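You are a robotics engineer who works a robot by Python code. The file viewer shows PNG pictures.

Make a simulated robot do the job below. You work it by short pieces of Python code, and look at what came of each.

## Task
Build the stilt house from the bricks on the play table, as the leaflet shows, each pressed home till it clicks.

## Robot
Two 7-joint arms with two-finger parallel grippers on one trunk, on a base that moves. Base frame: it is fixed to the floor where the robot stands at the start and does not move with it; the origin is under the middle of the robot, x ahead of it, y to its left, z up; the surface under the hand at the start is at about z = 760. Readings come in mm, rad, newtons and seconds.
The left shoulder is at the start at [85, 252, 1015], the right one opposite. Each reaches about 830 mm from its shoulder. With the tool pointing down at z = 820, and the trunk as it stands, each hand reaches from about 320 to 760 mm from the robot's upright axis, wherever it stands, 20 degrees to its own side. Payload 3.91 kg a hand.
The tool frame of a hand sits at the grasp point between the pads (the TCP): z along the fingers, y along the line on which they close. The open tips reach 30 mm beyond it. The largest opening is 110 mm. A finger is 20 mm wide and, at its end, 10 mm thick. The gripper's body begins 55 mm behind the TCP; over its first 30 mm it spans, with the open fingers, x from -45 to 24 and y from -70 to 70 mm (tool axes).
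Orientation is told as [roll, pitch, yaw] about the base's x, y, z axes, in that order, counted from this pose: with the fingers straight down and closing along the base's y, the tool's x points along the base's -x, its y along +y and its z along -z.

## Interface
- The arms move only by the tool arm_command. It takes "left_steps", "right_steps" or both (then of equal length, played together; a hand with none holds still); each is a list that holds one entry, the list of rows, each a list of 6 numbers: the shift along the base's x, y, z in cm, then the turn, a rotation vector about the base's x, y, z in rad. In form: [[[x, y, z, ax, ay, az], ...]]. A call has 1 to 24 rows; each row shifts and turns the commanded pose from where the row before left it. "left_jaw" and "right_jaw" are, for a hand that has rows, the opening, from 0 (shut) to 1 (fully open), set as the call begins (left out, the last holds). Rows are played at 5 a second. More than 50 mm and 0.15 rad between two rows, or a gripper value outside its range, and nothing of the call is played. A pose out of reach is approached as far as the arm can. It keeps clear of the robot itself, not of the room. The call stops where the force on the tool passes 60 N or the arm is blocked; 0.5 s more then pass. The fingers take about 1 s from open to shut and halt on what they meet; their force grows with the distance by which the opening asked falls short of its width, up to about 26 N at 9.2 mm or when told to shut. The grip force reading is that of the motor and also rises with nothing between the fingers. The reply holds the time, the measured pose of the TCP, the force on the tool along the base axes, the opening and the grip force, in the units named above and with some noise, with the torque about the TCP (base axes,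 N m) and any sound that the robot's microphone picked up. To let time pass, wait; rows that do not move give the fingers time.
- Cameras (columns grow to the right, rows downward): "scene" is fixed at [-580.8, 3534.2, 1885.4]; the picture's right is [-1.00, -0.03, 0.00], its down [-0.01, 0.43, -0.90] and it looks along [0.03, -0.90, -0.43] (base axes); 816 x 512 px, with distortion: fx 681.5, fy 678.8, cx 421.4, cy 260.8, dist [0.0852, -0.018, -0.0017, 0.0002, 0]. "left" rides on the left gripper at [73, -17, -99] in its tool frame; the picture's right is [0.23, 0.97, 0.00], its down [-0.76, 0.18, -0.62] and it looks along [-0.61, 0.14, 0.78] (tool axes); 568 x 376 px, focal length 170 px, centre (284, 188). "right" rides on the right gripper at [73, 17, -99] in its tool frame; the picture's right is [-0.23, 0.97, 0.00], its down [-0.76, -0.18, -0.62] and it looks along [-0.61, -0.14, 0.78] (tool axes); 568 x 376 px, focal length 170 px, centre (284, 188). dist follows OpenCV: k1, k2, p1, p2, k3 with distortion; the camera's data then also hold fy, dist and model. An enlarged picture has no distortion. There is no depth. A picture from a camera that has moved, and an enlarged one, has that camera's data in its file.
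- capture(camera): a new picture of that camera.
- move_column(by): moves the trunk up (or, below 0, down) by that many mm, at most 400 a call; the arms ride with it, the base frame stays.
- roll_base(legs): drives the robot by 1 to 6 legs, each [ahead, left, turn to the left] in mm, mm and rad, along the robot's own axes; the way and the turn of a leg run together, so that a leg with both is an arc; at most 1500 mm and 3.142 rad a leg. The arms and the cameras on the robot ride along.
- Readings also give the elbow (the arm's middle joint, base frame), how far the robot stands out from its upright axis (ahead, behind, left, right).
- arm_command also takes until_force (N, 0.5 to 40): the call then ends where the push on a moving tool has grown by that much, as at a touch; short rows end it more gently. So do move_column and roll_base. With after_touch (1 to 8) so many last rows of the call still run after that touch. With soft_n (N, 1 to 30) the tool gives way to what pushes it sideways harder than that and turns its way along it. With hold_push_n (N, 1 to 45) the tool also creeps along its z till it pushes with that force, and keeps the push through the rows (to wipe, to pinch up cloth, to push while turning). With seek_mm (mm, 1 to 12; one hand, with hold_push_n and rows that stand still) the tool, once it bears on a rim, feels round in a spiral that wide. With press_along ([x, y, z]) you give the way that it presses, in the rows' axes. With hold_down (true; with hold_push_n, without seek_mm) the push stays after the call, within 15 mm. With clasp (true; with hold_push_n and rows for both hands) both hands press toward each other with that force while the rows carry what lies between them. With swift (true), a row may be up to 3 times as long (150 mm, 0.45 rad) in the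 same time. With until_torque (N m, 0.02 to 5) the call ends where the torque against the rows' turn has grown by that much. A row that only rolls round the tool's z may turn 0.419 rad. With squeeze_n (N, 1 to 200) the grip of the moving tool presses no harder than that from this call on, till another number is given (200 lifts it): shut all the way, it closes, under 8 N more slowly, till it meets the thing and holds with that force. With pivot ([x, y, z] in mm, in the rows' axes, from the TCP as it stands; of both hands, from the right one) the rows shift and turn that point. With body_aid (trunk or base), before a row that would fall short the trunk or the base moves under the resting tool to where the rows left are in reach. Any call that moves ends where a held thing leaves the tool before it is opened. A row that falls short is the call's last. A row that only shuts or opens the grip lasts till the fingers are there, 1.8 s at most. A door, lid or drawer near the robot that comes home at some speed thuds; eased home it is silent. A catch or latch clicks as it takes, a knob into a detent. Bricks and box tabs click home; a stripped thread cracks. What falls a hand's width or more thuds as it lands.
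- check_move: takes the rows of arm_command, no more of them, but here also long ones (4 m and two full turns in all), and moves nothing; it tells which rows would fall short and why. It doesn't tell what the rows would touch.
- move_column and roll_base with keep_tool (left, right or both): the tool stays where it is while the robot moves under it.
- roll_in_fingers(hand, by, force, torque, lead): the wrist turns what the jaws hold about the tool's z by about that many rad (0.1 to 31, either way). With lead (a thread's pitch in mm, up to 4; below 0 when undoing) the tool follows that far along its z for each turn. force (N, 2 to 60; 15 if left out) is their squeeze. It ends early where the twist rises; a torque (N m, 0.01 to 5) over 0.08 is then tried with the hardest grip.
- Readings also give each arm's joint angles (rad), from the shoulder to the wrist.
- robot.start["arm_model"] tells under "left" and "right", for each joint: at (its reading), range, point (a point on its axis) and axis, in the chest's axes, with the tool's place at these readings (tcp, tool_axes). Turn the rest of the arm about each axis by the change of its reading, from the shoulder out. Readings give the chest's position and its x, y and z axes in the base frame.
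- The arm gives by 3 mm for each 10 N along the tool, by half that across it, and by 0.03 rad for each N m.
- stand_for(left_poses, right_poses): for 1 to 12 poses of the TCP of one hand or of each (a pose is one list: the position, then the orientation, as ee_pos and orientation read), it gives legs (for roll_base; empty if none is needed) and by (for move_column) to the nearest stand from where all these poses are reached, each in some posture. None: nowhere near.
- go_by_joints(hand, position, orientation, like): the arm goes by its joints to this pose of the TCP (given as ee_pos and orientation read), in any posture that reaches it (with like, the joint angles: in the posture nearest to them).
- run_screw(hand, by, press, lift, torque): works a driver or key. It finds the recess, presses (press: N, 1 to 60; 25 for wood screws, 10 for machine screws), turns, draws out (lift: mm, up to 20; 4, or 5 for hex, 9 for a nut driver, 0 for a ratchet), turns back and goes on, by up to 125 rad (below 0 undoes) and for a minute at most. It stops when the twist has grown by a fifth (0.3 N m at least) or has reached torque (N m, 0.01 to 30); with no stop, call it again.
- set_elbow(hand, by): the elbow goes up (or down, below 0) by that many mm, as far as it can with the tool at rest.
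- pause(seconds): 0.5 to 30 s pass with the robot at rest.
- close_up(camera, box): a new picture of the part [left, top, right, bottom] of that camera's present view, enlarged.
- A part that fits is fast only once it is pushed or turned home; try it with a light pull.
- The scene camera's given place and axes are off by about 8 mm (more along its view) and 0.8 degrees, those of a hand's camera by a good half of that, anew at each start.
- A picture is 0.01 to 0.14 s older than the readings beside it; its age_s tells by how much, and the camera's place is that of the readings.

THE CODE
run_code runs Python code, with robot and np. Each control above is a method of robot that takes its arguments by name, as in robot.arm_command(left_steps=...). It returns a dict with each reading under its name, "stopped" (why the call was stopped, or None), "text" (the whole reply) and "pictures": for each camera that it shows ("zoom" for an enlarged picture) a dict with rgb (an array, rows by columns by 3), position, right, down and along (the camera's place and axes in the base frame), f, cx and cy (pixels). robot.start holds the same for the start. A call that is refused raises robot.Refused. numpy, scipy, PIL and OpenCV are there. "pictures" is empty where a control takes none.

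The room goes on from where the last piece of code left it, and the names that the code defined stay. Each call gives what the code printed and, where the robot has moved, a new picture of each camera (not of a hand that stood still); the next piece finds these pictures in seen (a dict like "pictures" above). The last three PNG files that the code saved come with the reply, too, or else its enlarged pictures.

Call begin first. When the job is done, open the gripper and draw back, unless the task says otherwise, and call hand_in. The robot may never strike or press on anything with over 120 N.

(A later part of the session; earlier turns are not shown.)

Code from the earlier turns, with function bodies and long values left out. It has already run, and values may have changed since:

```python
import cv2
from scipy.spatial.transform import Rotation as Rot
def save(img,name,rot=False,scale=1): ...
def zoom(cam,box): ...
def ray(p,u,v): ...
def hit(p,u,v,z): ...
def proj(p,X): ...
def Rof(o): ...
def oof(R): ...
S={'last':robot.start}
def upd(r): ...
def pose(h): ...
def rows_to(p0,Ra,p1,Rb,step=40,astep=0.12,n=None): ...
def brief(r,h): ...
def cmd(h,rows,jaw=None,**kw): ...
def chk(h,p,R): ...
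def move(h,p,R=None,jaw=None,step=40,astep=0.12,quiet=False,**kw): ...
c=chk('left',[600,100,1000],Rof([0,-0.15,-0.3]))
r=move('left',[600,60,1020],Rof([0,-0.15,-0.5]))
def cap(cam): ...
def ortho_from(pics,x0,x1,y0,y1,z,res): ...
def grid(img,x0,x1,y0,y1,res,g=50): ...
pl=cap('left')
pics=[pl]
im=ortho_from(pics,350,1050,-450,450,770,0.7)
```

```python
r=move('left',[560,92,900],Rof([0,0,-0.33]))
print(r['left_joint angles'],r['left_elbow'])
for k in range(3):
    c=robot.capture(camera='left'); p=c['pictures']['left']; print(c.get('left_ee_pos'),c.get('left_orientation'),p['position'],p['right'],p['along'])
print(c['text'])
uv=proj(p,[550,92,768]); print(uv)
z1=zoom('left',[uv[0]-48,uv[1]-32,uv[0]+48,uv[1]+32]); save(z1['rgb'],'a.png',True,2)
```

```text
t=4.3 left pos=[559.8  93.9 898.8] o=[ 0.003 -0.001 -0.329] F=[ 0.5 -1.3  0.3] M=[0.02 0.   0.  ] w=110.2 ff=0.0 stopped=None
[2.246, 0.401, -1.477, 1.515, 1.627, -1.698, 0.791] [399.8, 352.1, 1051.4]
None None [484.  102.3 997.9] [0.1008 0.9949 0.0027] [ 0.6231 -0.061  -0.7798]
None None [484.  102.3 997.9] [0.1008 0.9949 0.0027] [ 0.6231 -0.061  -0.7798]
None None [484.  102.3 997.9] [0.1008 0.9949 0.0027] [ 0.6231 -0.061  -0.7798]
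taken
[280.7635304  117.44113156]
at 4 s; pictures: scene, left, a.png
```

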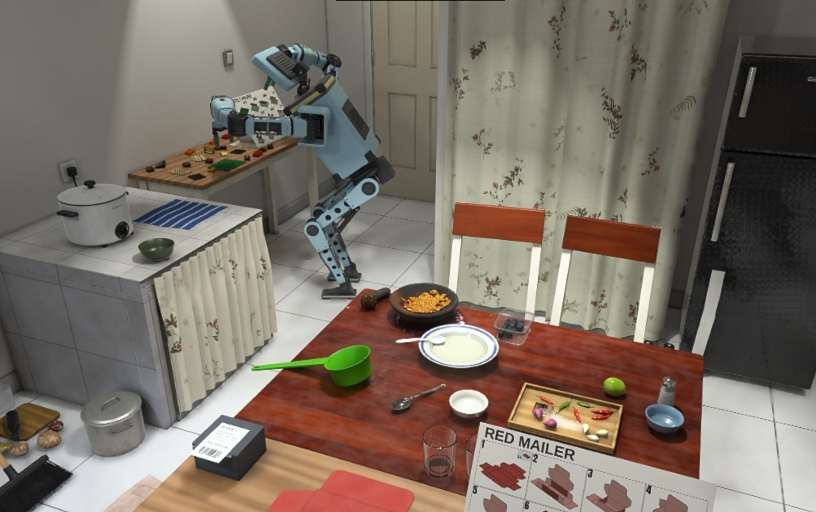

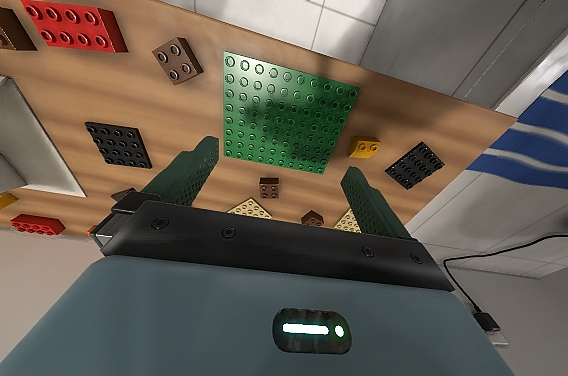

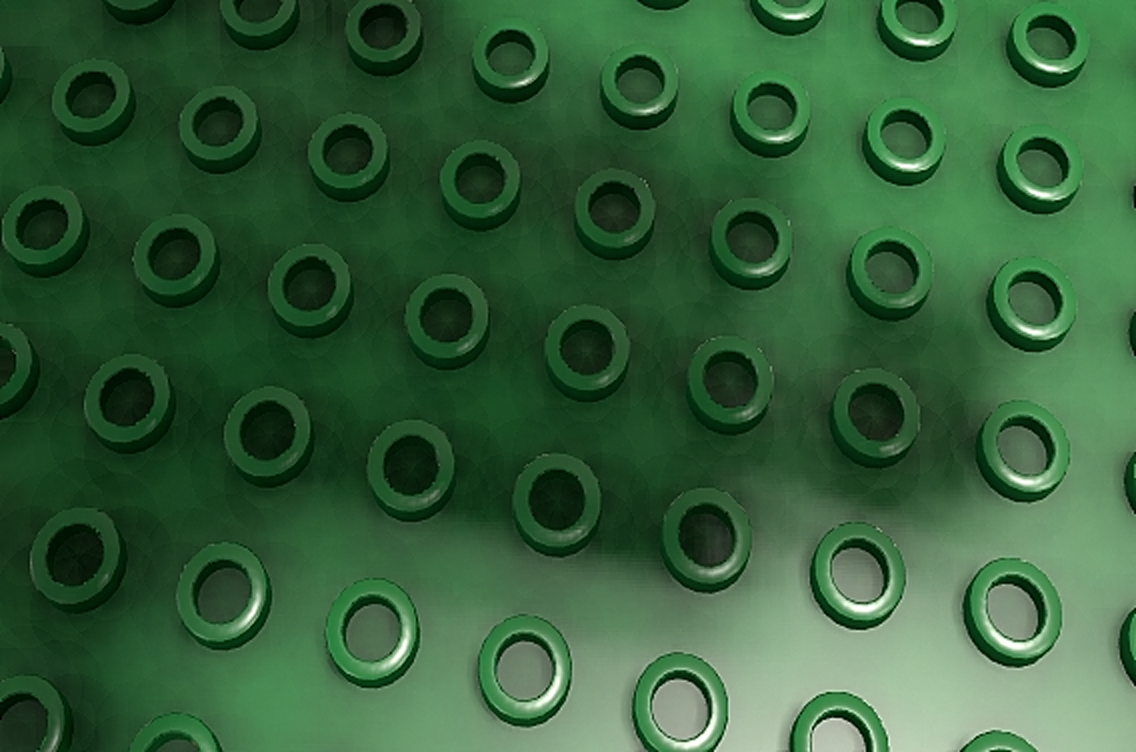

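```python
from scipy.optimize import least_squares, minimize
from scipy.ndimage import map_coordinates, maximum_filter
def zoom_on(cam,pts,p=None,margin=6,minw=95):
    if p is None: p=cap(cam)
    uv=proj(p,np.asarray(pts,float).reshape(-1,3))
    lo=uv.min(0)-margin; hi=uv.max(0)+margin
    c=(lo+hi)/2; w=max(hi[0]-lo[0],(hi[1]-lo[1])*568/376,minw); w=min(w,567); h=w*376/568
    c[0]=np.clip(c[0],w/2,568-w/2); c[1]=np.clip(c[1],h/2,376-h/2)
    return zoom(cam,[c[0]-w/2,c[1]-h/2,c[0]+w/2,c[1]+h/2])
pz=zoom_on('left',[[480,38,768],[525,188,768],[652,148,768],[594,-2,768]],p)
im=ortho_from([pz],460,670,-20,210,770,0.2)
save(grid(im,460,670,-20,210,0.2,g=20),'a.png')
```

```text
at 4 s; pictures: a.png
```

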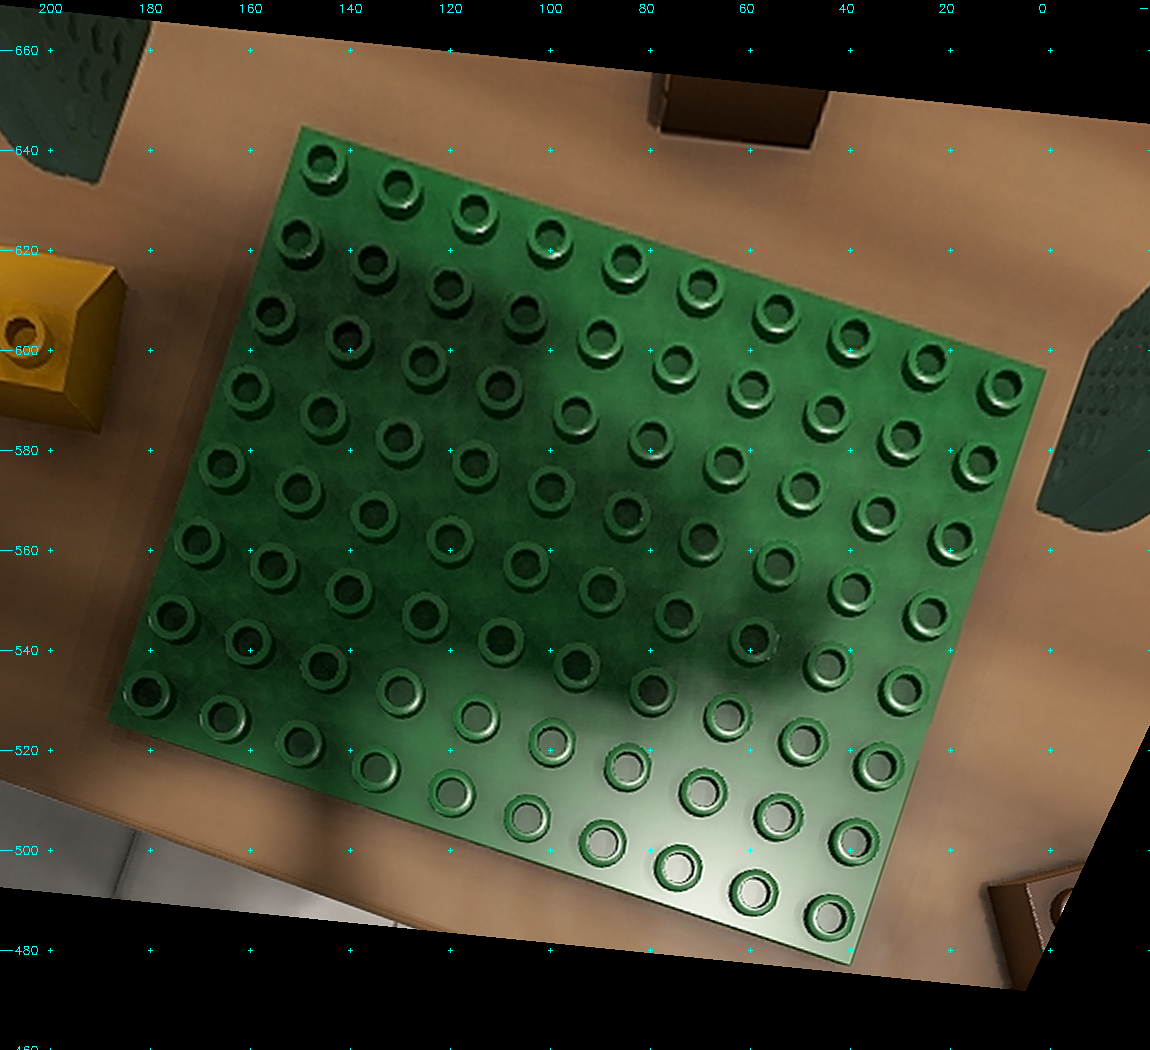

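```python
from scipy.signal import fftconvolve
RES=0.2
def plane_img(p,O,ex,ey,hx,hy,res=RES):
    a=np.arange(-hx,hx+1e-6,res); b=np.arange(-hy,hy+1e-6,res)
    A,B=np.meshgrid(a,b,indexing='ij'); P=np.asarray(O,float)+A[...,None]*ex+B[...,None]*ey
    uv=proj(p,P).astype(np.float32)-0.5; H,W=p['rgb'].shape[:2]
    m=(uv[...,0]>=1)&(uv[...,0]<=W-2)&(uv[...,1]>=1)&(uv[...,1]<=H-2)
    w=cv2.remap(np.ascontiguousarray(p['rgb']).astype(np.float32),uv[...,0],uv[...,1],cv2.INTER_CUBIC,borderMode=cv2.BORDER_REPLICATE)
    return w,m,a,b
def ringmap(w,m,radii=((2.95,1.0),(4.65,0.6)),sig=1.2,res=RES):
    L=np.sqrt(np.clip(w,0,255)+4); L=cv2.GaussianBlur(L,(0,0),sig)
    ga=np.gradient(L,axis=0); gb=np.gradient(L,axis=1)
    Jaa=(ga*ga).sum(-1);Jbb=(gb*gb).sum(-1);Jab=(ga*gb).sum(-1)
    mag=np.sqrt(Jaa+Jbb)+1e-9
    loc=cv2.GaussianBlur(mag,(0,0),12)
    s=mag/(mag+1.0*loc+0.02)*m
    c2=(Jaa-Jbb)/mag**2*s; s2=2*Jab/mag**2*s
    n=int(5.6/res); A,B=np.meshgrid(np.arange(-n,n+1)*res,np.arange(-n,n+1)*res,indexing='ij')
    rr=np.hypot(A,B); th=np.arctan2(B,A); K=0
    for r0,wt in radii:
        k=np.exp(-(rr-r0)**2/(2*0.18**2)); K=K+wt*k/k.sum()
    K=K/K.sum()
    return fftconvolve(c2,K*np.cos(2*th),'same')+fftconvolve(s2,K*np.sin(2*th),'same')
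def peak(M,i0,j0,rad):
    i0=int(round(i0));j0=int(round(j0))
    a0,a1,b0,b1=max(i0-rad,1),min(i0+rad+1,M.shape[0]-1),max(j0-rad,1),min(j0+rad+1,M.shape[1]-1)
    if a1<=a0 or b1<=b0: return None
    sub=M[a0:a1,b0:b1]; i,j=np.unravel_index(sub.argmax(),sub.shape); i+=a0;j+=b0
    f=lambda l,c,r:0 if (l-2*c+r)>=0 else np.clip(0.5*(l-r)/(l-2*c+r),-1,1)
    return i+f(M[i-1,j],M[i,j],M[i+1,j]),j+f(M[i,j-1],M[i,j],M[i,j+1]),M[i,j]
def Rz(a): return Rot.from_euler('z',a).as_matrix()
def studs_grid(na,nb): return np.array([[(i-(na-1)/2)*16,(j-(nb-1)/2)*16] for i in range(na) for j in range(nb)],float)
def find_studs(p,O,R,st,search=6,asearch=0.06,thr=0.22,show=None,local=1.0):
    """st: stud xy in the frame (O,R), O on the plane of the stud tops. returns idx, 3D points on that plane, scores"""
    O=np.asarray(O,float)
    hx=np.abs(st[:,0]).max()+search+12; hy=np.abs(st[:,1]).max()+search+12
    w,m,a,b=plane_img(p,O,R[:,0],R[:,1],hx,hy); M=ringmap(w,m)
    Mb=cv2.GaussianBlur(maximum_filter(M,3),(0,0),1.5)
    best=(-1e9,); sh=np.arange(-search,search+1e-6,0.4); DA,DB=np.meshgrid(sh,sh,indexing='ij')
    rmax=max(np.linalg.norm(st,axis=1).max(),8); da=0.5/rmax
    for ang in np.arange(-np.ceil(asearch/da),np.ceil(asearch/da)+1)*da:
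        q=st@Rz(ang)[:2,:2].T
        I=np.clip(np.round((q[:,0,None,None]+DA-a[0])/RES).astype(int),0,M.shape[0]-1); J=np.clip(np.round((q[:,1,None,None]+DB-b[0])/RES).astype(int),0,M.shape[1]-1)
        sc=Mb[I,J].mean(0); k=np.unravel_index(sc.argmax(),sc.shape)
        if sc[k]>best[0]: best=(sc[k],q+[DA[k],DB[k]])
    idx=[];P=[];Sc=[]
    vis=np.clip(255*(np.clip(w,0,255)/255)**0.6,0,255).astype(np.uint8).copy()
    for n,q in enumerate(best[1]):
        pk=peak(M,(q[0]-a[0])/RES,(q[1]-b[0])/RES,int(local/RES))
        if pk is None: continue
        ok=pk[2]>thr
        cv2.circle(vis,(int(round(pk[1]*16)),int(round(pk[0]*16))),int(2.95/RES*16),(255,0,255) if ok else (0,0,255),1,cv2.LINE_AA,4)
        if ok:
            idx.append(n);Sc.append(pk[2]);P.append(O+R[:,0]*(a[0]+pk[0]*RES)+R[:,1]*(b[0]+pk[1]*RES))
    S['vis']=vis[::-1,::-1]
    if show: save(vis[::-1,::-1],show)
    return np.array(idx,int),np.array(P).reshape(-1,3),np.array(Sc)
GB=studs_grid(8,10)   # x: short axis (depth), y: long axis
idx,P,Sc=find_studs(pz,[562,92,770],Rz(-0.32),GB,show='a.png')
print(len(idx),np.round(np.percentile(Sc,[0,10,50,90]),2))
```

```text
80 [0.49 0.5  0.54 0.62]
at 4 s; pictures: a.png
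```

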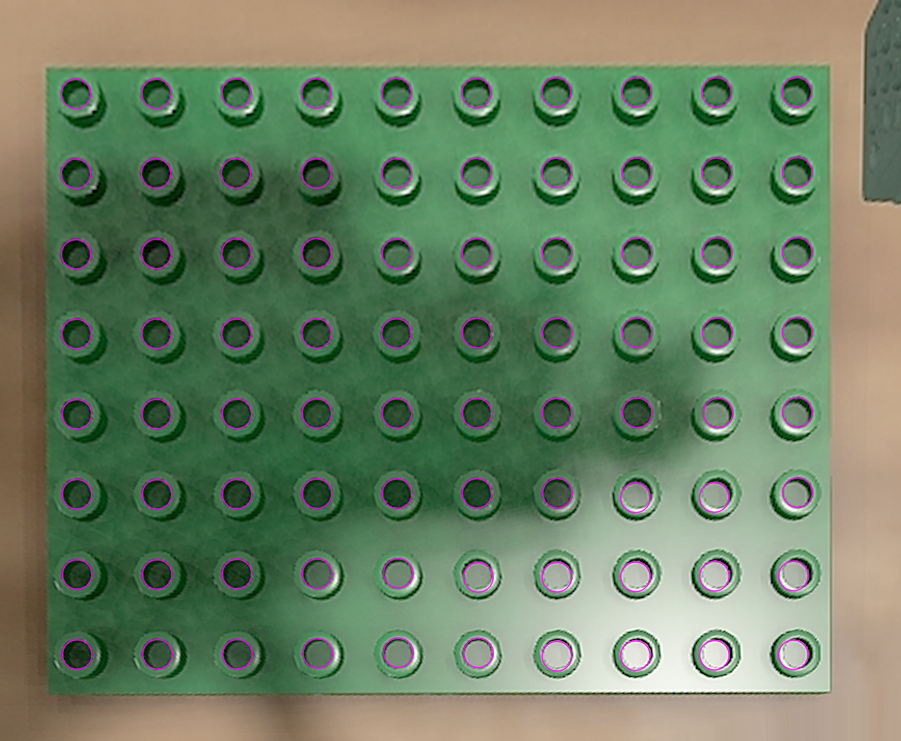

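```python
for yaw in (-2.6,-1.9,-1.1,0.45,1.24):
    for z in (880,800):
        c=chk('left',[562,92,z],Rof([0,0,yaw])); print(yaw,z,c['text'][:300])
for yaw in (-1.9,-0.33,1.24):
    c=chk('right',[562,92,880],Rof([0,0,yaw])); print('R',yaw,c['text'][:300])
```

```text
-2.6 880 every row is in reach
-2.6 800 every row is in reach
-1.9 880 every row is in reach
-1.9 800 every row is in reach
-1.1 880 every row is in reach
-1.1 800 every row is in reach
0.45 880 every row is in reach
0.45 800 every row is in reach
1.24 880 every row is in reach
1.24 800 every row is in reach
R -1.9 right hand would fall short: row 4, 5, 6, 7, 8 (row 4: joint 2 at its end (1 is at the shoulder); short by 4.0 mm and 0.017 rad; the last pose is in reach with the trunk moved by 150.0 mm; with body_aid the robot looks for a place from which the rows are in reach)
R -0.33 right hand would fall short: row 5, 6, 7, 8 (row 5: joint 2 at its end (1 is at the shoulder); short by 48.0 mm and 0.052 rad; the last pose is in reach with the trunk moved by -200.0 mm; with body_aid the robot looks for a place from which the rows are in reach)
R 1.24 right hand would fall short: row 5, 6, 7, 8 (row 5: joint 2 at its end (1 is at the shoulder); short by 28.0 mm and 0.07 rad; the last pose is in reach with the trunk moved by -200.0 mm; with body_aid the robot looks for a place from which the rows are in reach)
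at 4 s; pictures: scene
```

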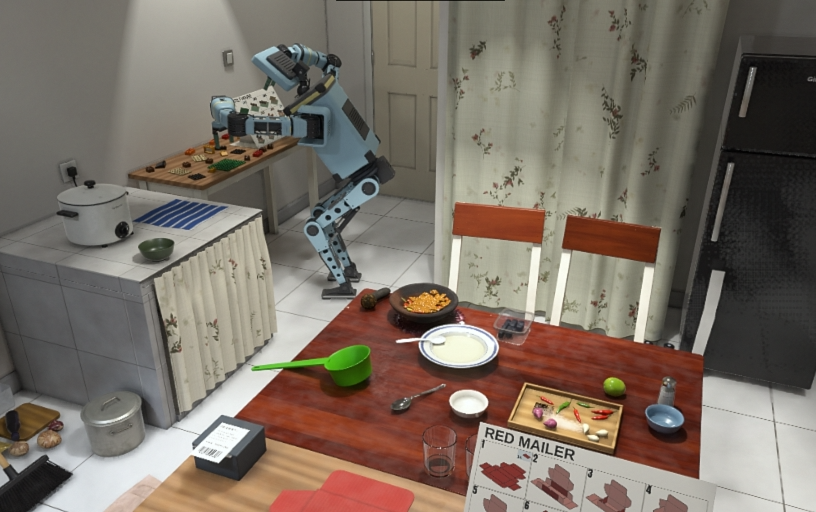

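```python
def wait(t=0.5): return upd(robot.pause(seconds=t))
CAL={'left':[],'right':[]}
BASE0=dict(O=np.array([562,92,770.]),yaw=-0.32)
def calview(h,pos,o):
    r=move(h,pos,Rof(o),quiet=True); a=np.array(r[h+'_ee_pos'])
    r=wait(0.5)
    p=cap(h); Rb=Rz(BASE0['yaw'])
    cor=BASE0['O']+np.array([[64,80,0],[64,-80,0],[-64,80,0],[-64,-80,0]])@Rb.T
    pz=zoom_on(h,cor,p)
    idx,P,Sc=find_studs(pz,BASE0['O'],Rb,GB,search=7,asearch=0.03,thr=0.35)
    CAL[h].append(dict(pz=pz,idx=idx,P=P,Sc=Sc,tcp=pose(h),vis=S['vis']))
    t,R=pose(h)
    print(len(idx),np.round((P-(BASE0['O']+np.c_[GB[idx],np.zeros(len(idx))]@Rb.T)).mean(0),2),'cmd',pos,'first',a,'then',t,np.round(oof(R),3),'mount',np.round(R.T@(pz['position']-t),2),np.round(R.T@pz['along'],4), np.round(r[h+'_elbow']))
calview('left',[560,92,900],[0,0,-0.33])
calview('left',[562,92,850],[0,0,-0.33])
calview('left',[562,92,870],[0,0,-1.1])
calview('left',[562,92,870],[0,0,-1.9])
calview('left',[562,92,940],[0,0,-1.9])
calview('left',[562,92,870],[0,0,-2.6])
```

```text
80 [2.19 2.3  0.  ] cmd [560, 92, 900] first [560.7  91.6 900.8] then [560.8  91.7 900.9] [ 0.005 -0.003 -0.331] mount [ 72.38 -16.34 -98.5 ] [-0.6074  0.1401  0.7819] [ 400.  354. 1050.]
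79 [1.42 2.6  0.  ] cmd [562, 92, 850] first [562.6  90.5 850. ] then [562.4  90.3 850.1] [-0.007  0.003 -0.33 ] mount [ 73.73 -15.27 -98.07] [-0.6065  0.139   0.7828] [ 404.  357. 1015.]
79 [1.36 2.92 0.  ] cmd [562, 92, 870] first [561.4  93.5 869.3] then [561.4  93.6 869.4] [ 1.000e-03 -4.000e-03 -1.099e+00] mount [ 74.57 -17.45 -98.22] [-0.6087  0.1424  0.7805] [ 402.  356. 1023.]
80 [2.41 2.73 0.  ] cmd [562, 92, 870] first [561.8  91.9 869.1] then [561.6  91.9 869.4] [-1.000e-03  1.000e-03 -1.901e+00] mount [  74.23  -17.9  -100.21] [-0.6067  0.1427  0.7821] [ 403.  354. 1030.]
80 [1.95 2.09 0.  ] cmd [562, 92, 940] first [562.4  91.8 940.6] then [562.5  91.7 940.6] [-1.000e-03  1.000e-03 -1.901e+00] mount [ 74.07 -18.37 -98.61] [-0.6074  0.142   0.7817] [ 401.  346. 1057.]
80 [2.13 1.9  0.  ] cmd [562, 92, 870] first [561.8  90.5 870.2] then [562.1  91.1 870.2] [-2.000e-03  0.000e+00 -2.595e+00] mount [ 73.58 -18.4  -97.76] [-0.607   0.1416  0.782 ] [ 401.  351. 1026.]
at 15 s; pictures: scene, left, 067_zoom.png, 071_zoom.png, 075_zoom.png
```

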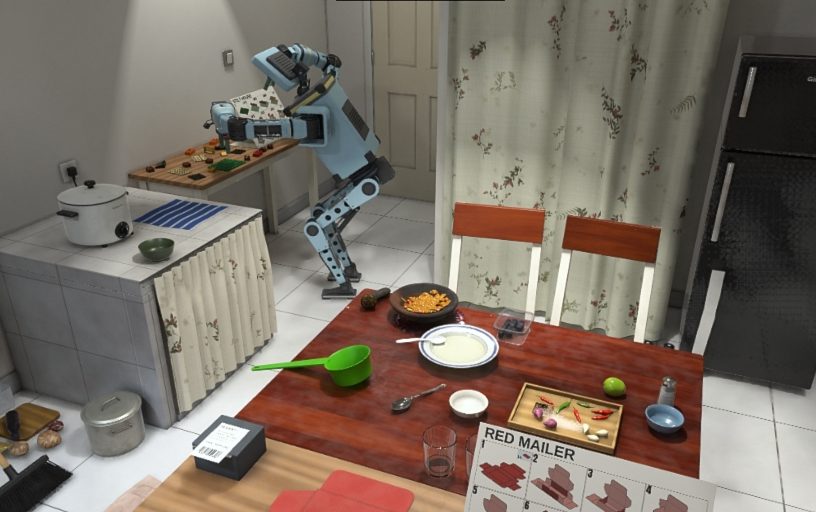

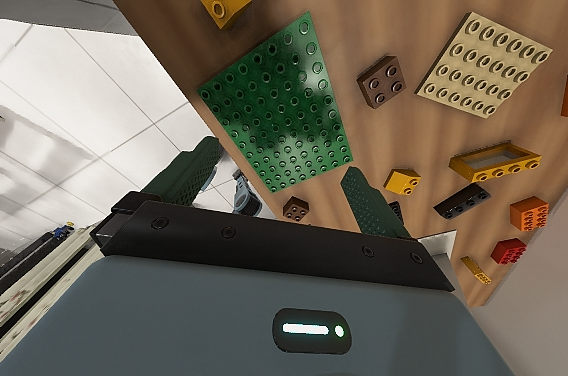

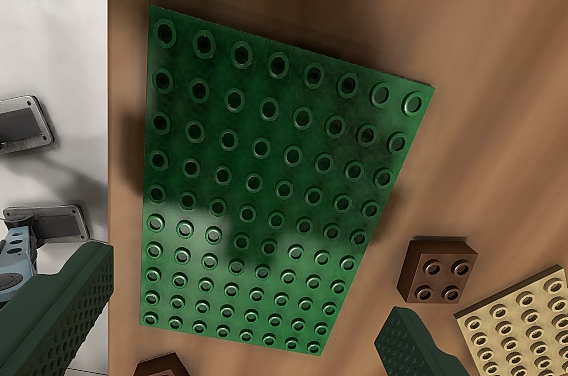

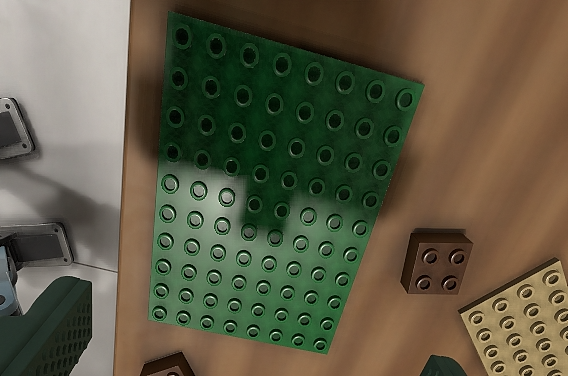

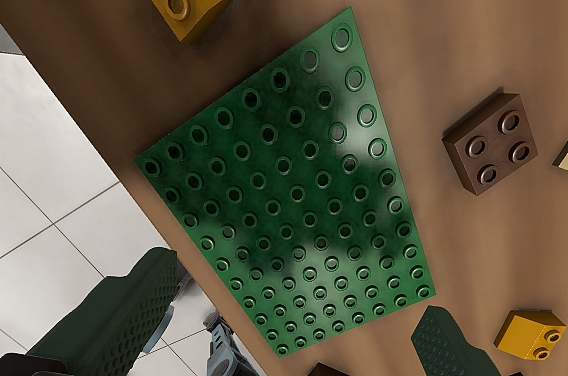

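```python
calview('left',[562,92,880],[0,0,-1.5])
calview('left',[580,92,880],[0,-0.2,-0.33])
calview('left',[562,92,880],[0.25,0,-0.33])
calview('left',[562,92,880],[-0.25,0,-0.33])
calview('left',[562,92,870],[0,0,0.45])
calview('left',[562,92,870],[0,0,1.24])
calview('left',[562,92,930],[0,0,1.24])
def camR(p): 
    M=np.stack([p['right'],p['down'],p['along']],1); u,s,vt=np.linalg.svd(M); return u@vt
def fitcal(views,use='cam',verbose=True,fitf=True):
    obs=[]
    for v in views:
        p=v['pz']; uv=proj(p,v['P']); xy=(uv-[p['cx'],p['cy']])/p['f']
        obs.append((v,xy))
    def res(x,per=False):
        out=[]
        for v,xy in obs:
            p=v['pz']
            if use=='cam': Rc=camR(p); c=p['position']
            else: t,R=v['tcp']; Rc=R@RCN['left']; c=t+R@TCN['left']
            c=c+Rc@x[:3]; Rc=Rc@Rot.from_rotvec(x[3:6]).as_matrix()
            X=x[6:9]+np.c_[GB[v['idx']],np.zeros(len(v['idx']))]@Rz(x[9]).T
            Y=(X-c)@Rc
            e=(Y[:,:2]/Y[:,2:]*(1+x[10]*fitf)-xy)*Y[:,2:]
            out.append(e)
        return out if per else np.concatenate([e.ravel() for e in out]+[[x[10]*1e-3]])
    s=least_squares(res,np.r_[np.zeros(6),BASE0['O'],BASE0['yaw'],0],loss='soft_l1',f_scale=0.3,x_scale=[1,1,1,.01,.01,.01,1,1,1,.01,.01])
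    if verbose:
        print(use,np.round(s.x,4),'rms',np.sqrt((res(s.x)**2).mean()))
        for e in res(s.x,True): print('  ',np.round(e.mean(0),2),np.round(e.std(0),2))
    return s.x
RCN={};TCN={}
RCN['left']=Rot.from_matrix([v['tcp'][1].T@camR(v['pz']) for v in CAL['left']]).mean().as_matrix()
TCN['left']=np.mean([v['tcp'][1].T@(v['pz']['position']-v['tcp'][0]) for v in CAL['left']],0)
print(RCN['left'],TCN['left'])
xc=fitcal(CAL['left'],'cam'); xt=fitcal(CAL['left'],'tcp')
save(CAL['left'][-1]['vis'],'a.png')
```

```text
80 [3.29 3.39 0.  ] cmd [562, 92, 880] first [562.7  92.8 880.8] then [562.6  92.8 881.1] [ 1.000e-03  0.000e+00 -1.504e+00] mount [ 74.07 -16.5  -97.02] [-0.6061  0.1423  0.7825] [ 404.  350. 1030.]
79 [1.17 1.2  0.  ] cmd [580, 92, 880] first [577.3  91.8 878.6] then [577.4  91.8 878.3] [ 0.005 -0.199 -0.33 ] mount [ 72.27 -17.14 -98.82] [-0.6081  0.1387  0.7815] [ 394.  372. 1026.]
75 [1.26 2.55 0.  ] cmd [562, 92, 880] first [562.6  92.6 881.7] then [562.8  92.7 881.8] [ 0.242  0.    -0.327] mount [ 73.03 -17.15 -97.35] [-0.6082  0.1416  0.781 ] [ 408.  326. 1052.]
77 [0.77 3.36 0.  ] cmd [562, 92, 880] first [563.3  92.2 880.1] then [563.1  92.1 879.9] [-0.246  0.002 -0.329] mount [ 74.48 -16.45 -98.51] [-0.6064  0.1431  0.7822] [ 396.  379. 1012.]
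80 [-0.26  2.05  0.  ] cmd [562, 92, 870] first [560.9  91.  868.7] then [561.   91.2 868.9] [-0.005 -0.003  0.445] mount [ 72.73 -15.63 -99.04] [-0.6059  0.1426  0.7826] [ 403.  356. 1030.]
80 [0.2  1.74 0.  ] cmd [562, 92, 870] first [561.7  91.9 869.9] then [561.8  91.7 870.1] [0.002 0.002 1.24 ] mount [ 71.71 -16.01 -99.69] [-0.6061  0.1415  0.7827] [ 402.  354. 1028.]
80 [1.56 1.3  0.  ] cmd [562, 92, 930] first [561.   92.8 930.5] then [560.9  92.7 930.6] [0.002 0.002 1.24 ] mount [ 72.08 -17.4  -98.19] [-0.6058  0.1408  0.7831] [ 401.  347. 1063.]
[[ 2.27206635e-01 -7.61564465e-01 -6.06956927e-01]
 [ 9.73846544e-01  1.77828805e-01  1.41420739e-01]
 [ 2.33416101e-04 -6.23214636e-01  7.82050806e-01]] [ 73.30334476 -16.92370744 -98.46056354]
cam [-7.138000e-01  8.134000e-01  1.436800e+00  2.300000e-03 -6.500000e-03
  1.890000e-02  5.636058e+02  9.390360e+01  7.697636e+02 -3.379000e-01
 -4.500000e-03] rms 0.5571304234216732
   [ 0.1  -1.04] [0.26 0.2 ]
   [ 0.21 -0.45] [0.29 0.21]
   [0.27 0.31] [0.14 0.17]
   [-0.01  0.32] [0.22 0.28]
   [-0.05 -0.11] [0.16 0.42]
   [ 0.31 -0.24] [0.19 0.31]
   [-1.38  0.38] [0.16 0.24]
   [ 0.74 -0.46] [0.27 0.25]
   [-0.08  0.41] [0.17 0.23]
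   [-0.53 -0.23] [0.26 0.23]
   [-0.5   0.78] [0.24 0.2 ]
   [-0.64 -0.16] [0.22 0.23]
   [0.37 0.35] [0.15 0.09]
tcp [-1.344900e+00  1.122700e+00  3.777800e+00  5.400000e-03  4.800000e-03
 -9.100000e-03  5.637885e+02  9.289010e+01  7.687681e+02 -3.079000e-01
 -1.080000e-02] rms 0.4858266853417444
   [-0.41  0.22] [0.23 0.21]
   [ 0.57 -0.93] [0.26 0.23]
   [-0.23  0.05] [0.1  0.25]
   [0.21 0.5 ] [0.14 0.35]
   [0.1  0.15] [0.16 0.4 ]
   [ 0.13 -0.79] [0.15 0.32]
   [-0.31 -0.2 ] [0.23 0.22]
   [0.05 0.7 ] [0.22 0.28]
   [-0.81 -0.19] [0.15 0.23]
   [-0.08 -0.44] [0.29 0.2 ]
   [0.23 0.78] [0.18 0.17]
   [-0.11  0.37] [0.15 0.12]
   [ 0.2  -0.22] [0.18 0.14]
at 30 s; pictures: scene, left, a.png
```

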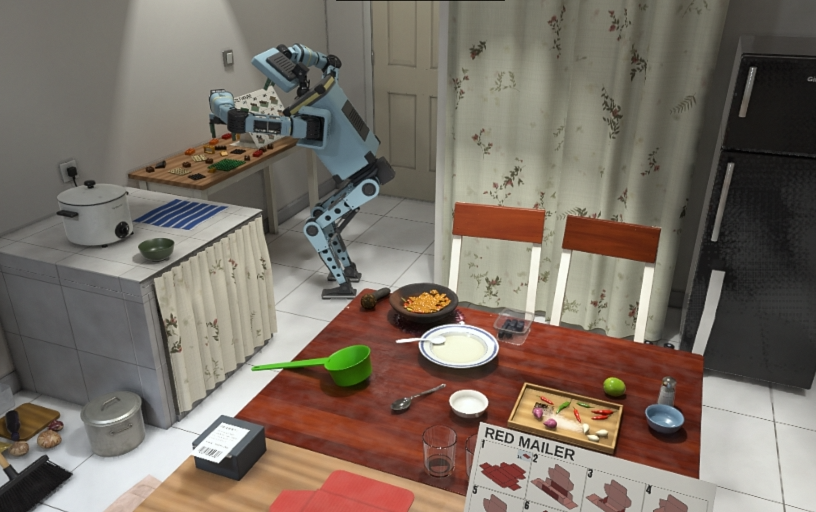

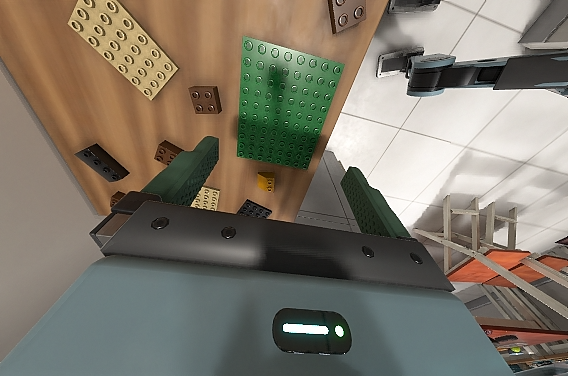

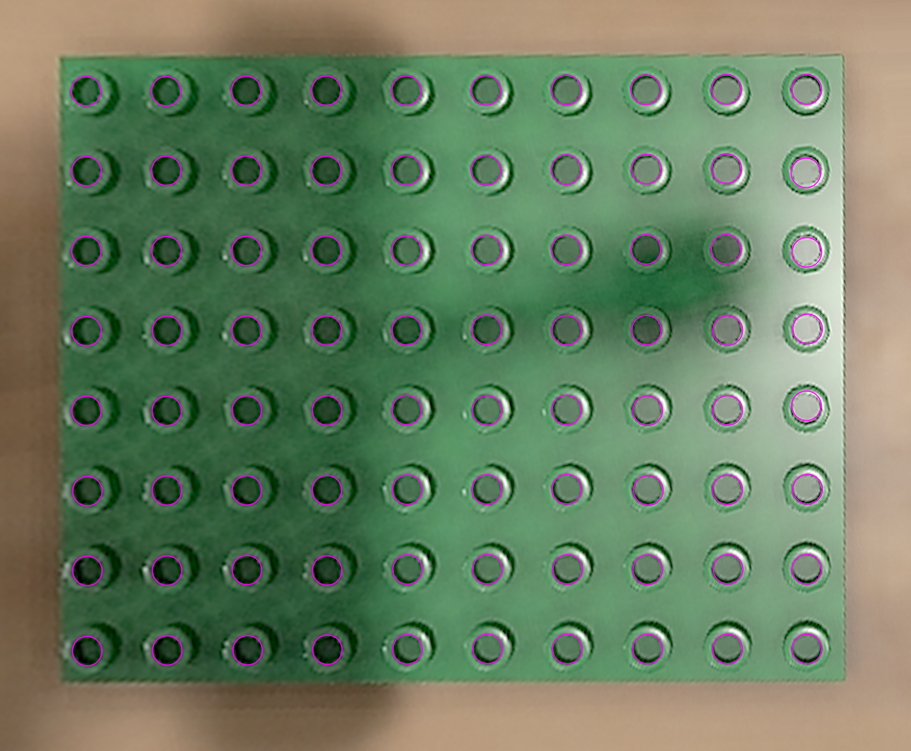

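```python
CMD={h:pose(h) for h in ('left','right')}
def sync(h): CMD[h]=pose(h)
def cmd(h,rows,jaw=None,**kw):
    a={h+'_steps':[[[float(x) for x in r] for r in rows]]}
    if jaw is not None: a[h+'_jaw']=float(jaw)
    r=upd(robot.arm_command(**a,**kw))
    p,R=CMD[h]
    for row in rows:
        p=p+np.array(row[:3])*10; R=Rot.from_rotvec(row[3:]).as_matrix()@R
    CMD[h]=(p,R)
    t,Rm=pose(h)
    if r['stopped'] or any(k in kw for k in('hold_push_n','soft_n','seek_mm')) or np.linalg.norm(t-p)>5: 
        if not r['stopped'] and not kw: print('  (resync',np.round(t-p,1),')')
        sync(h)
    return r
def move(h,p,R=None,jaw=None,step=40,astep=0.12,quiet=False,**kw):
    p0,Ra=CMD[h]
    if R is None: R=Ra
    rows=rows_to(p0,Ra,p,R,step,astep)
    while rows:
        r=cmd(h,rows[:24],jaw,**kw); rows=rows[24:]
        if r['stopped']: break
    if not quiet or r['stopped']: print(brief(r,h))
    return r
n0=len(CAL['left'])
for pos,o in [([562,92,900],[0,0,0.3]),([562,180,900],[0,0,-0.33]),([520,-10,900],[0,0,-0.33]),([650,60,930],[0,-0.1,-0.33]),([500,110,900],[0,0,-0.33]),([640,60,900],[0,0,-1.9]),([480,120,900],[0,0,-1.9]),([562,92,850],[0,0,-1.9]),([562,92,850],[0,0,-0.33])]:
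    calview('left',pos,o); CAL['left'][-1]['cmd']=CMD['left']
xc=fitcal(CAL['left'],'cam',fitf=False); xt=fitcal(CAL['left'],'tcp',fitf=False)
save(CAL['left'][-1]['vis'],'a.png')
```

```text
80 [0.15 2.9  0.  ] cmd [562, 92, 900] first [562.9  92.1 899.1] then [562.9  92.2 899.2] [ 0.003 -0.001  0.3  ] mount [ 73.72 -14.66 -98.92] [-0.6068  0.1393  0.7825] [ 403.  352. 1042.]
71 [0.92 3.25 0.  ] cmd [562, 180, 900] first [562.5 178.9 900.1] then [562.5 179.  900. ] [-0.002 -0.005 -0.33 ] mount [ 73.58 -14.78 -97.84] [-0.6074  0.1412  0.7818] [ 374.  420. 1036.]
75 [0.47 2.55 0.  ] cmd [520, -10, 900] first [519.8 -11.  900.1] then [520.  -11.  899.7] [-0.002 -0.005 -0.33 ] mount [ 73.33 -14.91 -98.14] [-0.6069  0.1412  0.7822] [ 415.  276. 1048.]
45 [0.95 2.79 0.  ] cmd [650, 60, 930] first [649.7  59.8 930.4] then [650.6  60.4 931. ] [ 0.002 -0.102 -0.332] mount [ 73.21 -16.81 -97.7 ] [-0.6069  0.1407  0.7822] [ 417.  279. 1063.]
80 [0.44 2.21 0.  ] cmd [500, 110, 900] first [500.5 109.9 901.3] then [500.7 109.7 900.8] [ 0.003 -0.003 -0.332] mount [ 74.33 -15.49 -98.97] [-0.6071  0.1409  0.782 ] [ 388.  392. 1039.]
75 [2.59 2.37 0.  ] cmd [640, 60, 900] first [641.3  58.6 900.8] then [640.9  58.8 901. ] [ 0.000e+00 -1.000e-03 -1.897e+00] mount [ 75.31 -17.7  -97.38] [-0.6067  0.1412  0.7823] [ 417.  266. 1041.]
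73 [1.62 1.95 0.  ] cmd [480, 120, 900] first [480.9 120.4 899.1] then [481.  120.1 898.9] [-1.000e-03 -2.000e-03 -1.897e+00] mount [ 73.56 -17.98 -99.73] [-0.6066  0.1418  0.7822] [ 383.  405. 1018.]
80 [1.04 2.29 0.  ] cmd [562, 92, 850] first [565.   91.7 849.9] then [564.7  91.3 850.4] [-1.000e-03  0.000e+00 -1.898e+00] mount [ 72.66 -19.69 -96.98] [-0.6074  0.1405  0.7819] [ 401.  351. 1000.]
78 [0.43 2.42 0.  ] cmd [562, 92, 850] first [563.   92.1 850.6] then [562.9  92.  850.7] [ 0.001 -0.002 -0.325] mount [ 74.35 -17.32 -97.67] [-0.6089  0.1418  0.7805] [406. 351. 996.]
cam [-8.045000e-01  7.863000e-01  2.790000e-01  2.100000e-03  4.000000e-04
 -1.000000e-04  5.632727e+02  9.389510e+01  7.696211e+02 -3.177000e-01
  0.000000e+00] rms 0.6044596239064298
   [ 0.26 -1.35] [0.24 0.21]
   [ 0.04 -0.65] [0.25 0.21]
   [-0.01  0.18] [0.11 0.18]
   [-0.33  0.46] [0.29 0.4 ]
   [ 0.09 -0.09] [0.16 0.42]
   [0.14 0.08] [0.15 0.26]
   [-1.65  0.31] [0.13 0.2 ]
   [ 1.47 -0.54] [0.25 0.2 ]
   [ 0.03 -0.43] [0.17 0.22]
   [-0.68  0.04] [0.29 0.27]
   [-0.35  0.55] [0.25 0.25]
   [-0.33 -0.22] [0.25 0.36]
   [1.07 0.2 ] [0.15 0.13]
   [-0.71  0.01] [0.19 0.16]
   [-0.44 -0.04] [0.22 0.22]
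   [-0.17  0.34] [0.1  0.11]
   [-0.1   0.15] [0.33 0.4 ]
   [0.52 0.31] [0.28 0.19]
   [-0.33  0.19] [0.23 0.27]
   [ 0.26 -0.37] [0.05 0.11]
   [ 1.01 -0.25] [0.19 0.2 ]
   [0.3  0.29] [0.23 0.3 ]
tcp [-2.843700e+00  1.960000e-02  2.330100e+00  3.300000e-03  7.800000e-03
  8.000000e-04  5.637443e+02  9.272360e+01  7.677268e+02 -3.141000e-01
  0.000000e+00] rms 0.6144934059495387
   [-0.68  0.03] [0.22 0.26]
   [ 0.73 -0.87] [0.23 0.21]
   [-0.22  0.18] [0.11 0.23]
   [0.35 0.73] [0.11 0.23]
   [-0.36 -0.06] [0.17 0.42]
   [ 0.37 -0.6 ] [0.14 0.26]
   [-0.35 -0.07] [0.24 0.26]
   [-0.19  0.56] [0.19 0.2 ]
   [-1.19 -0.03] [0.17 0.2 ]
   [ 0.12 -0.69] [0.28 0.24]
   [0.33 0.68] [0.16 0.18]
   [0.08 0.28] [0.15 0.1 ]
   [-0.12 -0.69] [0.17 0.1 ]
   [ 0.15 -0.46] [0.2  0.18]
   [0.71 0.17] [0.22 0.22]
   [0.22 1.02] [0.26 0.08]
   [-0.84  0.4 ] [0.31 0.4 ]
   [0.88 0.34] [0.1  0.14]
   [-0.13 -1.84] [0.22 0.28]
   [0.28 0.39] [0.06 0.11]
   [-0.84  0.04] [0.3  0.33]
   [-0.28 -0.34] [0.22 0.25]
at 51 s; pictures: scene, left, a.png
```

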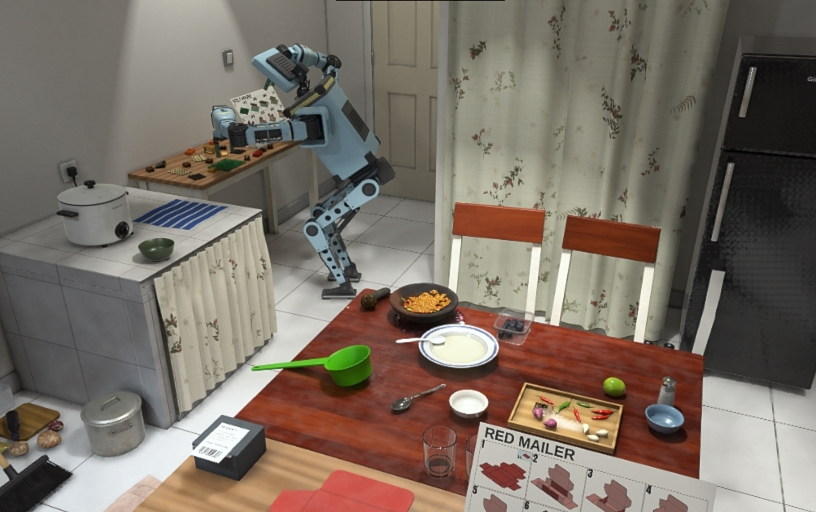

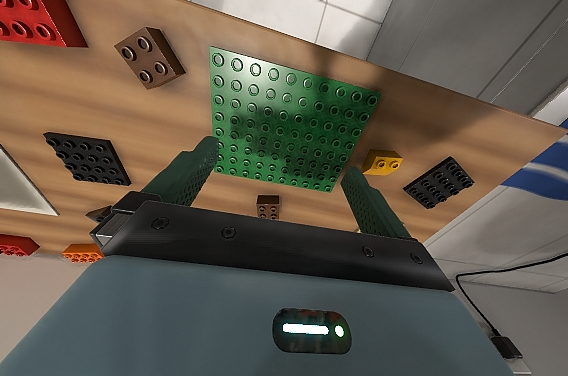

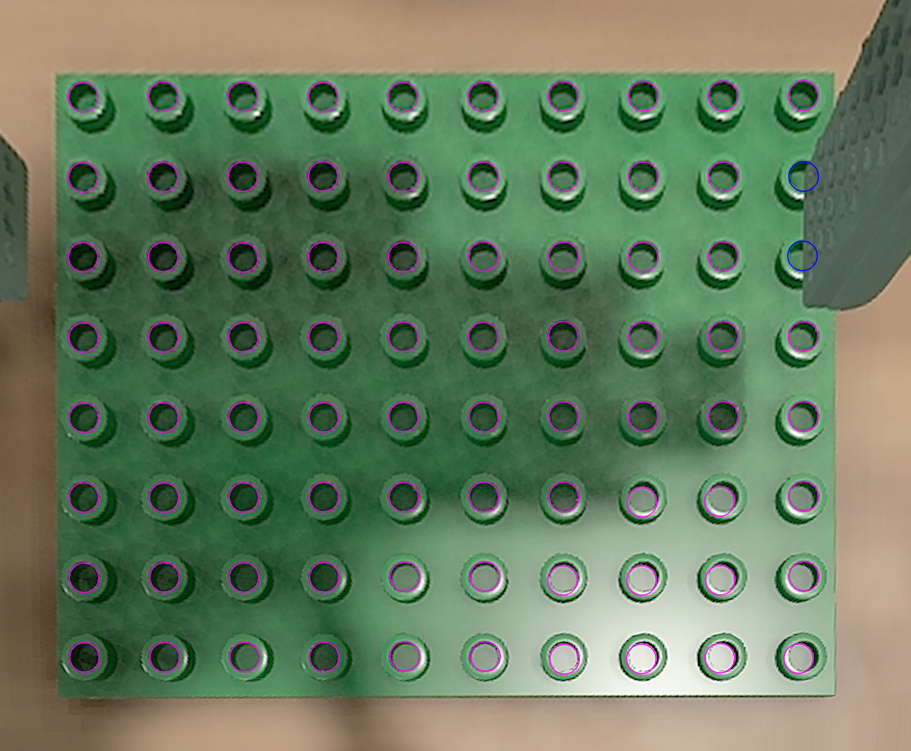

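```python
def pnp_view(v,O=np.array([563.3,93.9,769.6]),yaw=-0.3177):
    p=v['pz']; xy=(proj(p,v['P'])-[p['cx'],p['cy']])/p['f']
    X=O+np.c_[GB[v['idx']],np.zeros(len(v['idx']))]@Rz(yaw).T
    def res(x):
        Y=(X-p['position']-x[:3])@(Rot.from_rotvec(x[3:]).as_matrix()@camR(p))
        return ((Y[:,:2]/Y[:,2:]-xy)*Y[:,2:]).ravel()
    s=least_squares(res,np.zeros(6),loss='soft_l1',f_scale=0.15)
    return p['position']+s.x[:3],Rot.from_rotvec(s.x[3:]).as_matrix()@camR(p),np.sqrt((res(s.x)**2).mean())
np.set_printoptions(suppress=True,linewidth=200)
for v in CAL['left']:
    c,Rc,e=pnp_view(v); R=Rc@RCN['left'].T; t=c-R@TCN['left']
    p=v['pz']; Rr=camR(p)@RCN['left'].T; tr=p['position']-Rr@TCN['left']
    s=f"{e:.2f} yaw {oof(R)[2]:.2f} vis-cam {np.round(t-tr,1)} {np.round(Rot.from_matrix(R@Rr.T).as_rotvec()*1e3)} vis-tcp {np.round(t-v['tcp'][0],1)} {np.round(Rot.from_matrix(R@v['tcp'][1].T).as_rotvec()*1e3)}"
    if 'cmd' in v: s+=f" vis-cmd {np.round(t-v['cmd'][0],1)} {np.round(Rot.from_matrix(R@v['cmd'][1].T).as_rotvec()*1e3)}"
    print(s)
```

```text
0.21 yaw -0.33 vis-cam [-0.1 -0.9 -0.5] [4. 5. 1.] vis-tcp [ 0.9 -0.8 -0.4] [2. 5. 1.]
0.22 yaw -0.33 vis-cam [-0.1 -1.  -0.1] [4. 2. 1.] vis-tcp [-0.1  0.5 -0.6] [ 2.  3. -0.]
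0.14 yaw -1.10 vis-cam [-0.2 -1.1 -0. ] [ 2. -1. -1.] vis-tcp [-1.1 -0.3 -0.1] [-1. -2.  1.]
0.16 yaw -1.90 vis-cam [-1.6 -1.  -1.2] [-1. -5.  1.] vis-tcp [-2.1  0.1  0.5] [-1. -6.  1.]
0.32 yaw -1.90 vis-cam [-1.  -0.7 -0.5] [ 4. -2.  1.] vis-tcp [-2.1  0.4 -0.3] [ 3. -3.  1.]
0.21 yaw -2.59 vis-cam [-1.3  0.3  0. ] [-1. -5.  0.] vis-tcp [-1.8  1.7 -0.7] [-1. -5.  1.]
0.17 yaw -1.50 vis-cam [-2.5 -1.3  0.2] [-0. -4. -0.] vis-tcp [-2.  -0.3 -1.3] [ 1. -4.  0.]
0.18 yaw -0.33 vis-cam [0.1 0.4 0.2] [3. 2. 2.] vis-tcp [ 0.9 -0.4  0.8] [-0.  1.  1.]
0.18 yaw -0.33 vis-cam [-0.  -0.6  0. ] [-0.  1.  1.] vis-tcp [ 0.4 -0.7 -1. ] [ 1. -0. -0.]
0.24 yaw -0.33 vis-cam [ 0.7 -1.8 -0.4] [ 3.  2. -1.] vis-tcp [-0.3 -0.7 -0.5] [4. 2. 1.]
0.15 yaw 0.45 vis-cam [ 1.5  0.1 -0.6] [-2. -1. -0.] vis-tcp [ 1.3  1.6 -0.1] [-1.  1.  0.]
0.11 yaw 1.24 vis-cam [ 1.4  0.9 -1.3] [-4.  2. -1.] vis-tcp [ 1.   2.6 -0.2] [-5.  3. -1.]
0.12 yaw 1.24 vis-cam [ 0.   0.8 -0.3] [-2.  2.  0.] vis-tcp [ 0.9  1.7 -0.6] [-3.  3. -1.]
0.16 yaw 0.30 vis-cam [ 1.1 -1.  -0.5] [-0. -1.  0.] vis-tcp [ 0.1  0.8 -0.1] [-2. -0. -2.] vis-cmd [ 1.   1.  -0.9] [ 2. -1. -2.]
0.22 yaw -0.33 vis-cam [ 0.2 -1.6  0.7] [4. 1. 0.] vis-tcp [0.6 0.5 0.1] [ 4.  0. -0.] vis-cmd [ 1.1 -0.5  0.1] [ 0. -4. -0.]
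0.03 yaw -0.33 vis-cam [ 0.2 -1.3  0.4] [ 2. -1. -0.] vis-tcp [0.8 0.6 0. ] [ 2. -1. -0.] vis-cmd [ 0.8 -0.4 -0.3] [-2. -5. -0.]
0.28 yaw -0.33 vis-cam [2.2 2.9 1.5] [-23.  12.   1.] vis-tcp [2.3 2.9 0.7] [-23.  12.   1.] vis-cmd [2.9 3.3 1.7] [-22.  10.  -1.]
0.02 yaw -0.33 vis-cam [ 1.4 -0.5 -1.2] [-0.  1.  2.] vis-tcp [ 0.9  1.1 -0.6] [0. 1. 0.] vis-cmd [1.6 0.8 0.2] [ 2. -3. -2.]
0.22 yaw -1.90 vis-cam [-1.5 -0.3 -0.1] [-1. -2. -1.] vis-tcp [-1.6  1.9 -1.3] [-1. -1. -0.] vis-cmd [-0.7  0.7 -0.3] [-1. -1.  3.]
0.04 yaw -1.90 vis-cam [-0.7  0.1 -0.7] [-1. -3. -1.] vis-tcp [-1.6  0.7  0.5] [-0. -3.  0.] vis-cmd [-0.6  0.8 -0.6] [-2. -1.  3.]
0.16 yaw -1.90 vis-cam [-0.1 -0.1 -0. ] [-1. -5.  3.] vis-tcp [-3.1  0.2 -1.5] [-2. -4.  2.] vis-cmd [-0.4 -0.5 -1.1] [-1. -3.  4.]
0.22 yaw -0.33 vis-cam [ 1.2 -0.6 -0.3] [2. 5. 2.] vis-tcp [ 0.3 -0.7 -0.9] [ 3.  2. -1.] vis-cmd [ 1.2 -0.7 -0.2] [ 4. -0.  4.]
at 51 s; pictures: none, as the robot has not moved
```

```python
for pos,o in [([720,-60,980],[0,0,-1.7]),([700,-40,1000],[0,0,-1.7])]:
    print(chk('left',pos,Rof(o))['text'])
move('left',[562,92,950])
r=move('left',[700,-40,1000],Rof([0,0,-1.7]))
pl=cap('left')
pics=[pl]
for u in (60,200,340):
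    for v in (0,100):
        pics.append(zoom('left',[u,v,u+156,v+103]))
im=ortho_from(pics,350,950,-700,100,760,0.7)
save(grid(im,350,950,-700,100,0.7),'a.png')
```

```text
left hand would fall short: row 6, 7, 8 (row 6: the arm is stretched; short by 33.0 mm and 0.175 rad; no clear posture reaches the last pose from here; it does with the base 200.0 mm ahead and 0.0 to the left; with body_aid the robot looks for a place from which the rows are in reach)
left hand would fall short: row 6, 7, 8 (row 6: the arm would meet the robot's body; short by 15.0 mm and 0.087 rad; no clear posture reaches the last pose from here; it does with the base 200.0 mm ahead and 0.0 to the left; with body_aid the robot looks for a place from which the rows are in reach)
t=52.0 left pos=[561.6  90.8 950.1] o=[ 0.    -0.002 -0.329] F=[0.3 0.1 0.2] M=[0.02 0.   0.  ] w=110.2 ff=0.0 stopped=None
  (resync [-48.3  47.7 -17.2] )
t=54.0 left pos=[651.7   7.7 982.8] o=[ 0.001 -0.005 -1.214] F=[-0.2 -0.5 -0.2] M=[ 0.    0.02 -0.04] w=110.2 ff=0.0 stopped=None
at 54 s; pictures: scene, left, a.png
```

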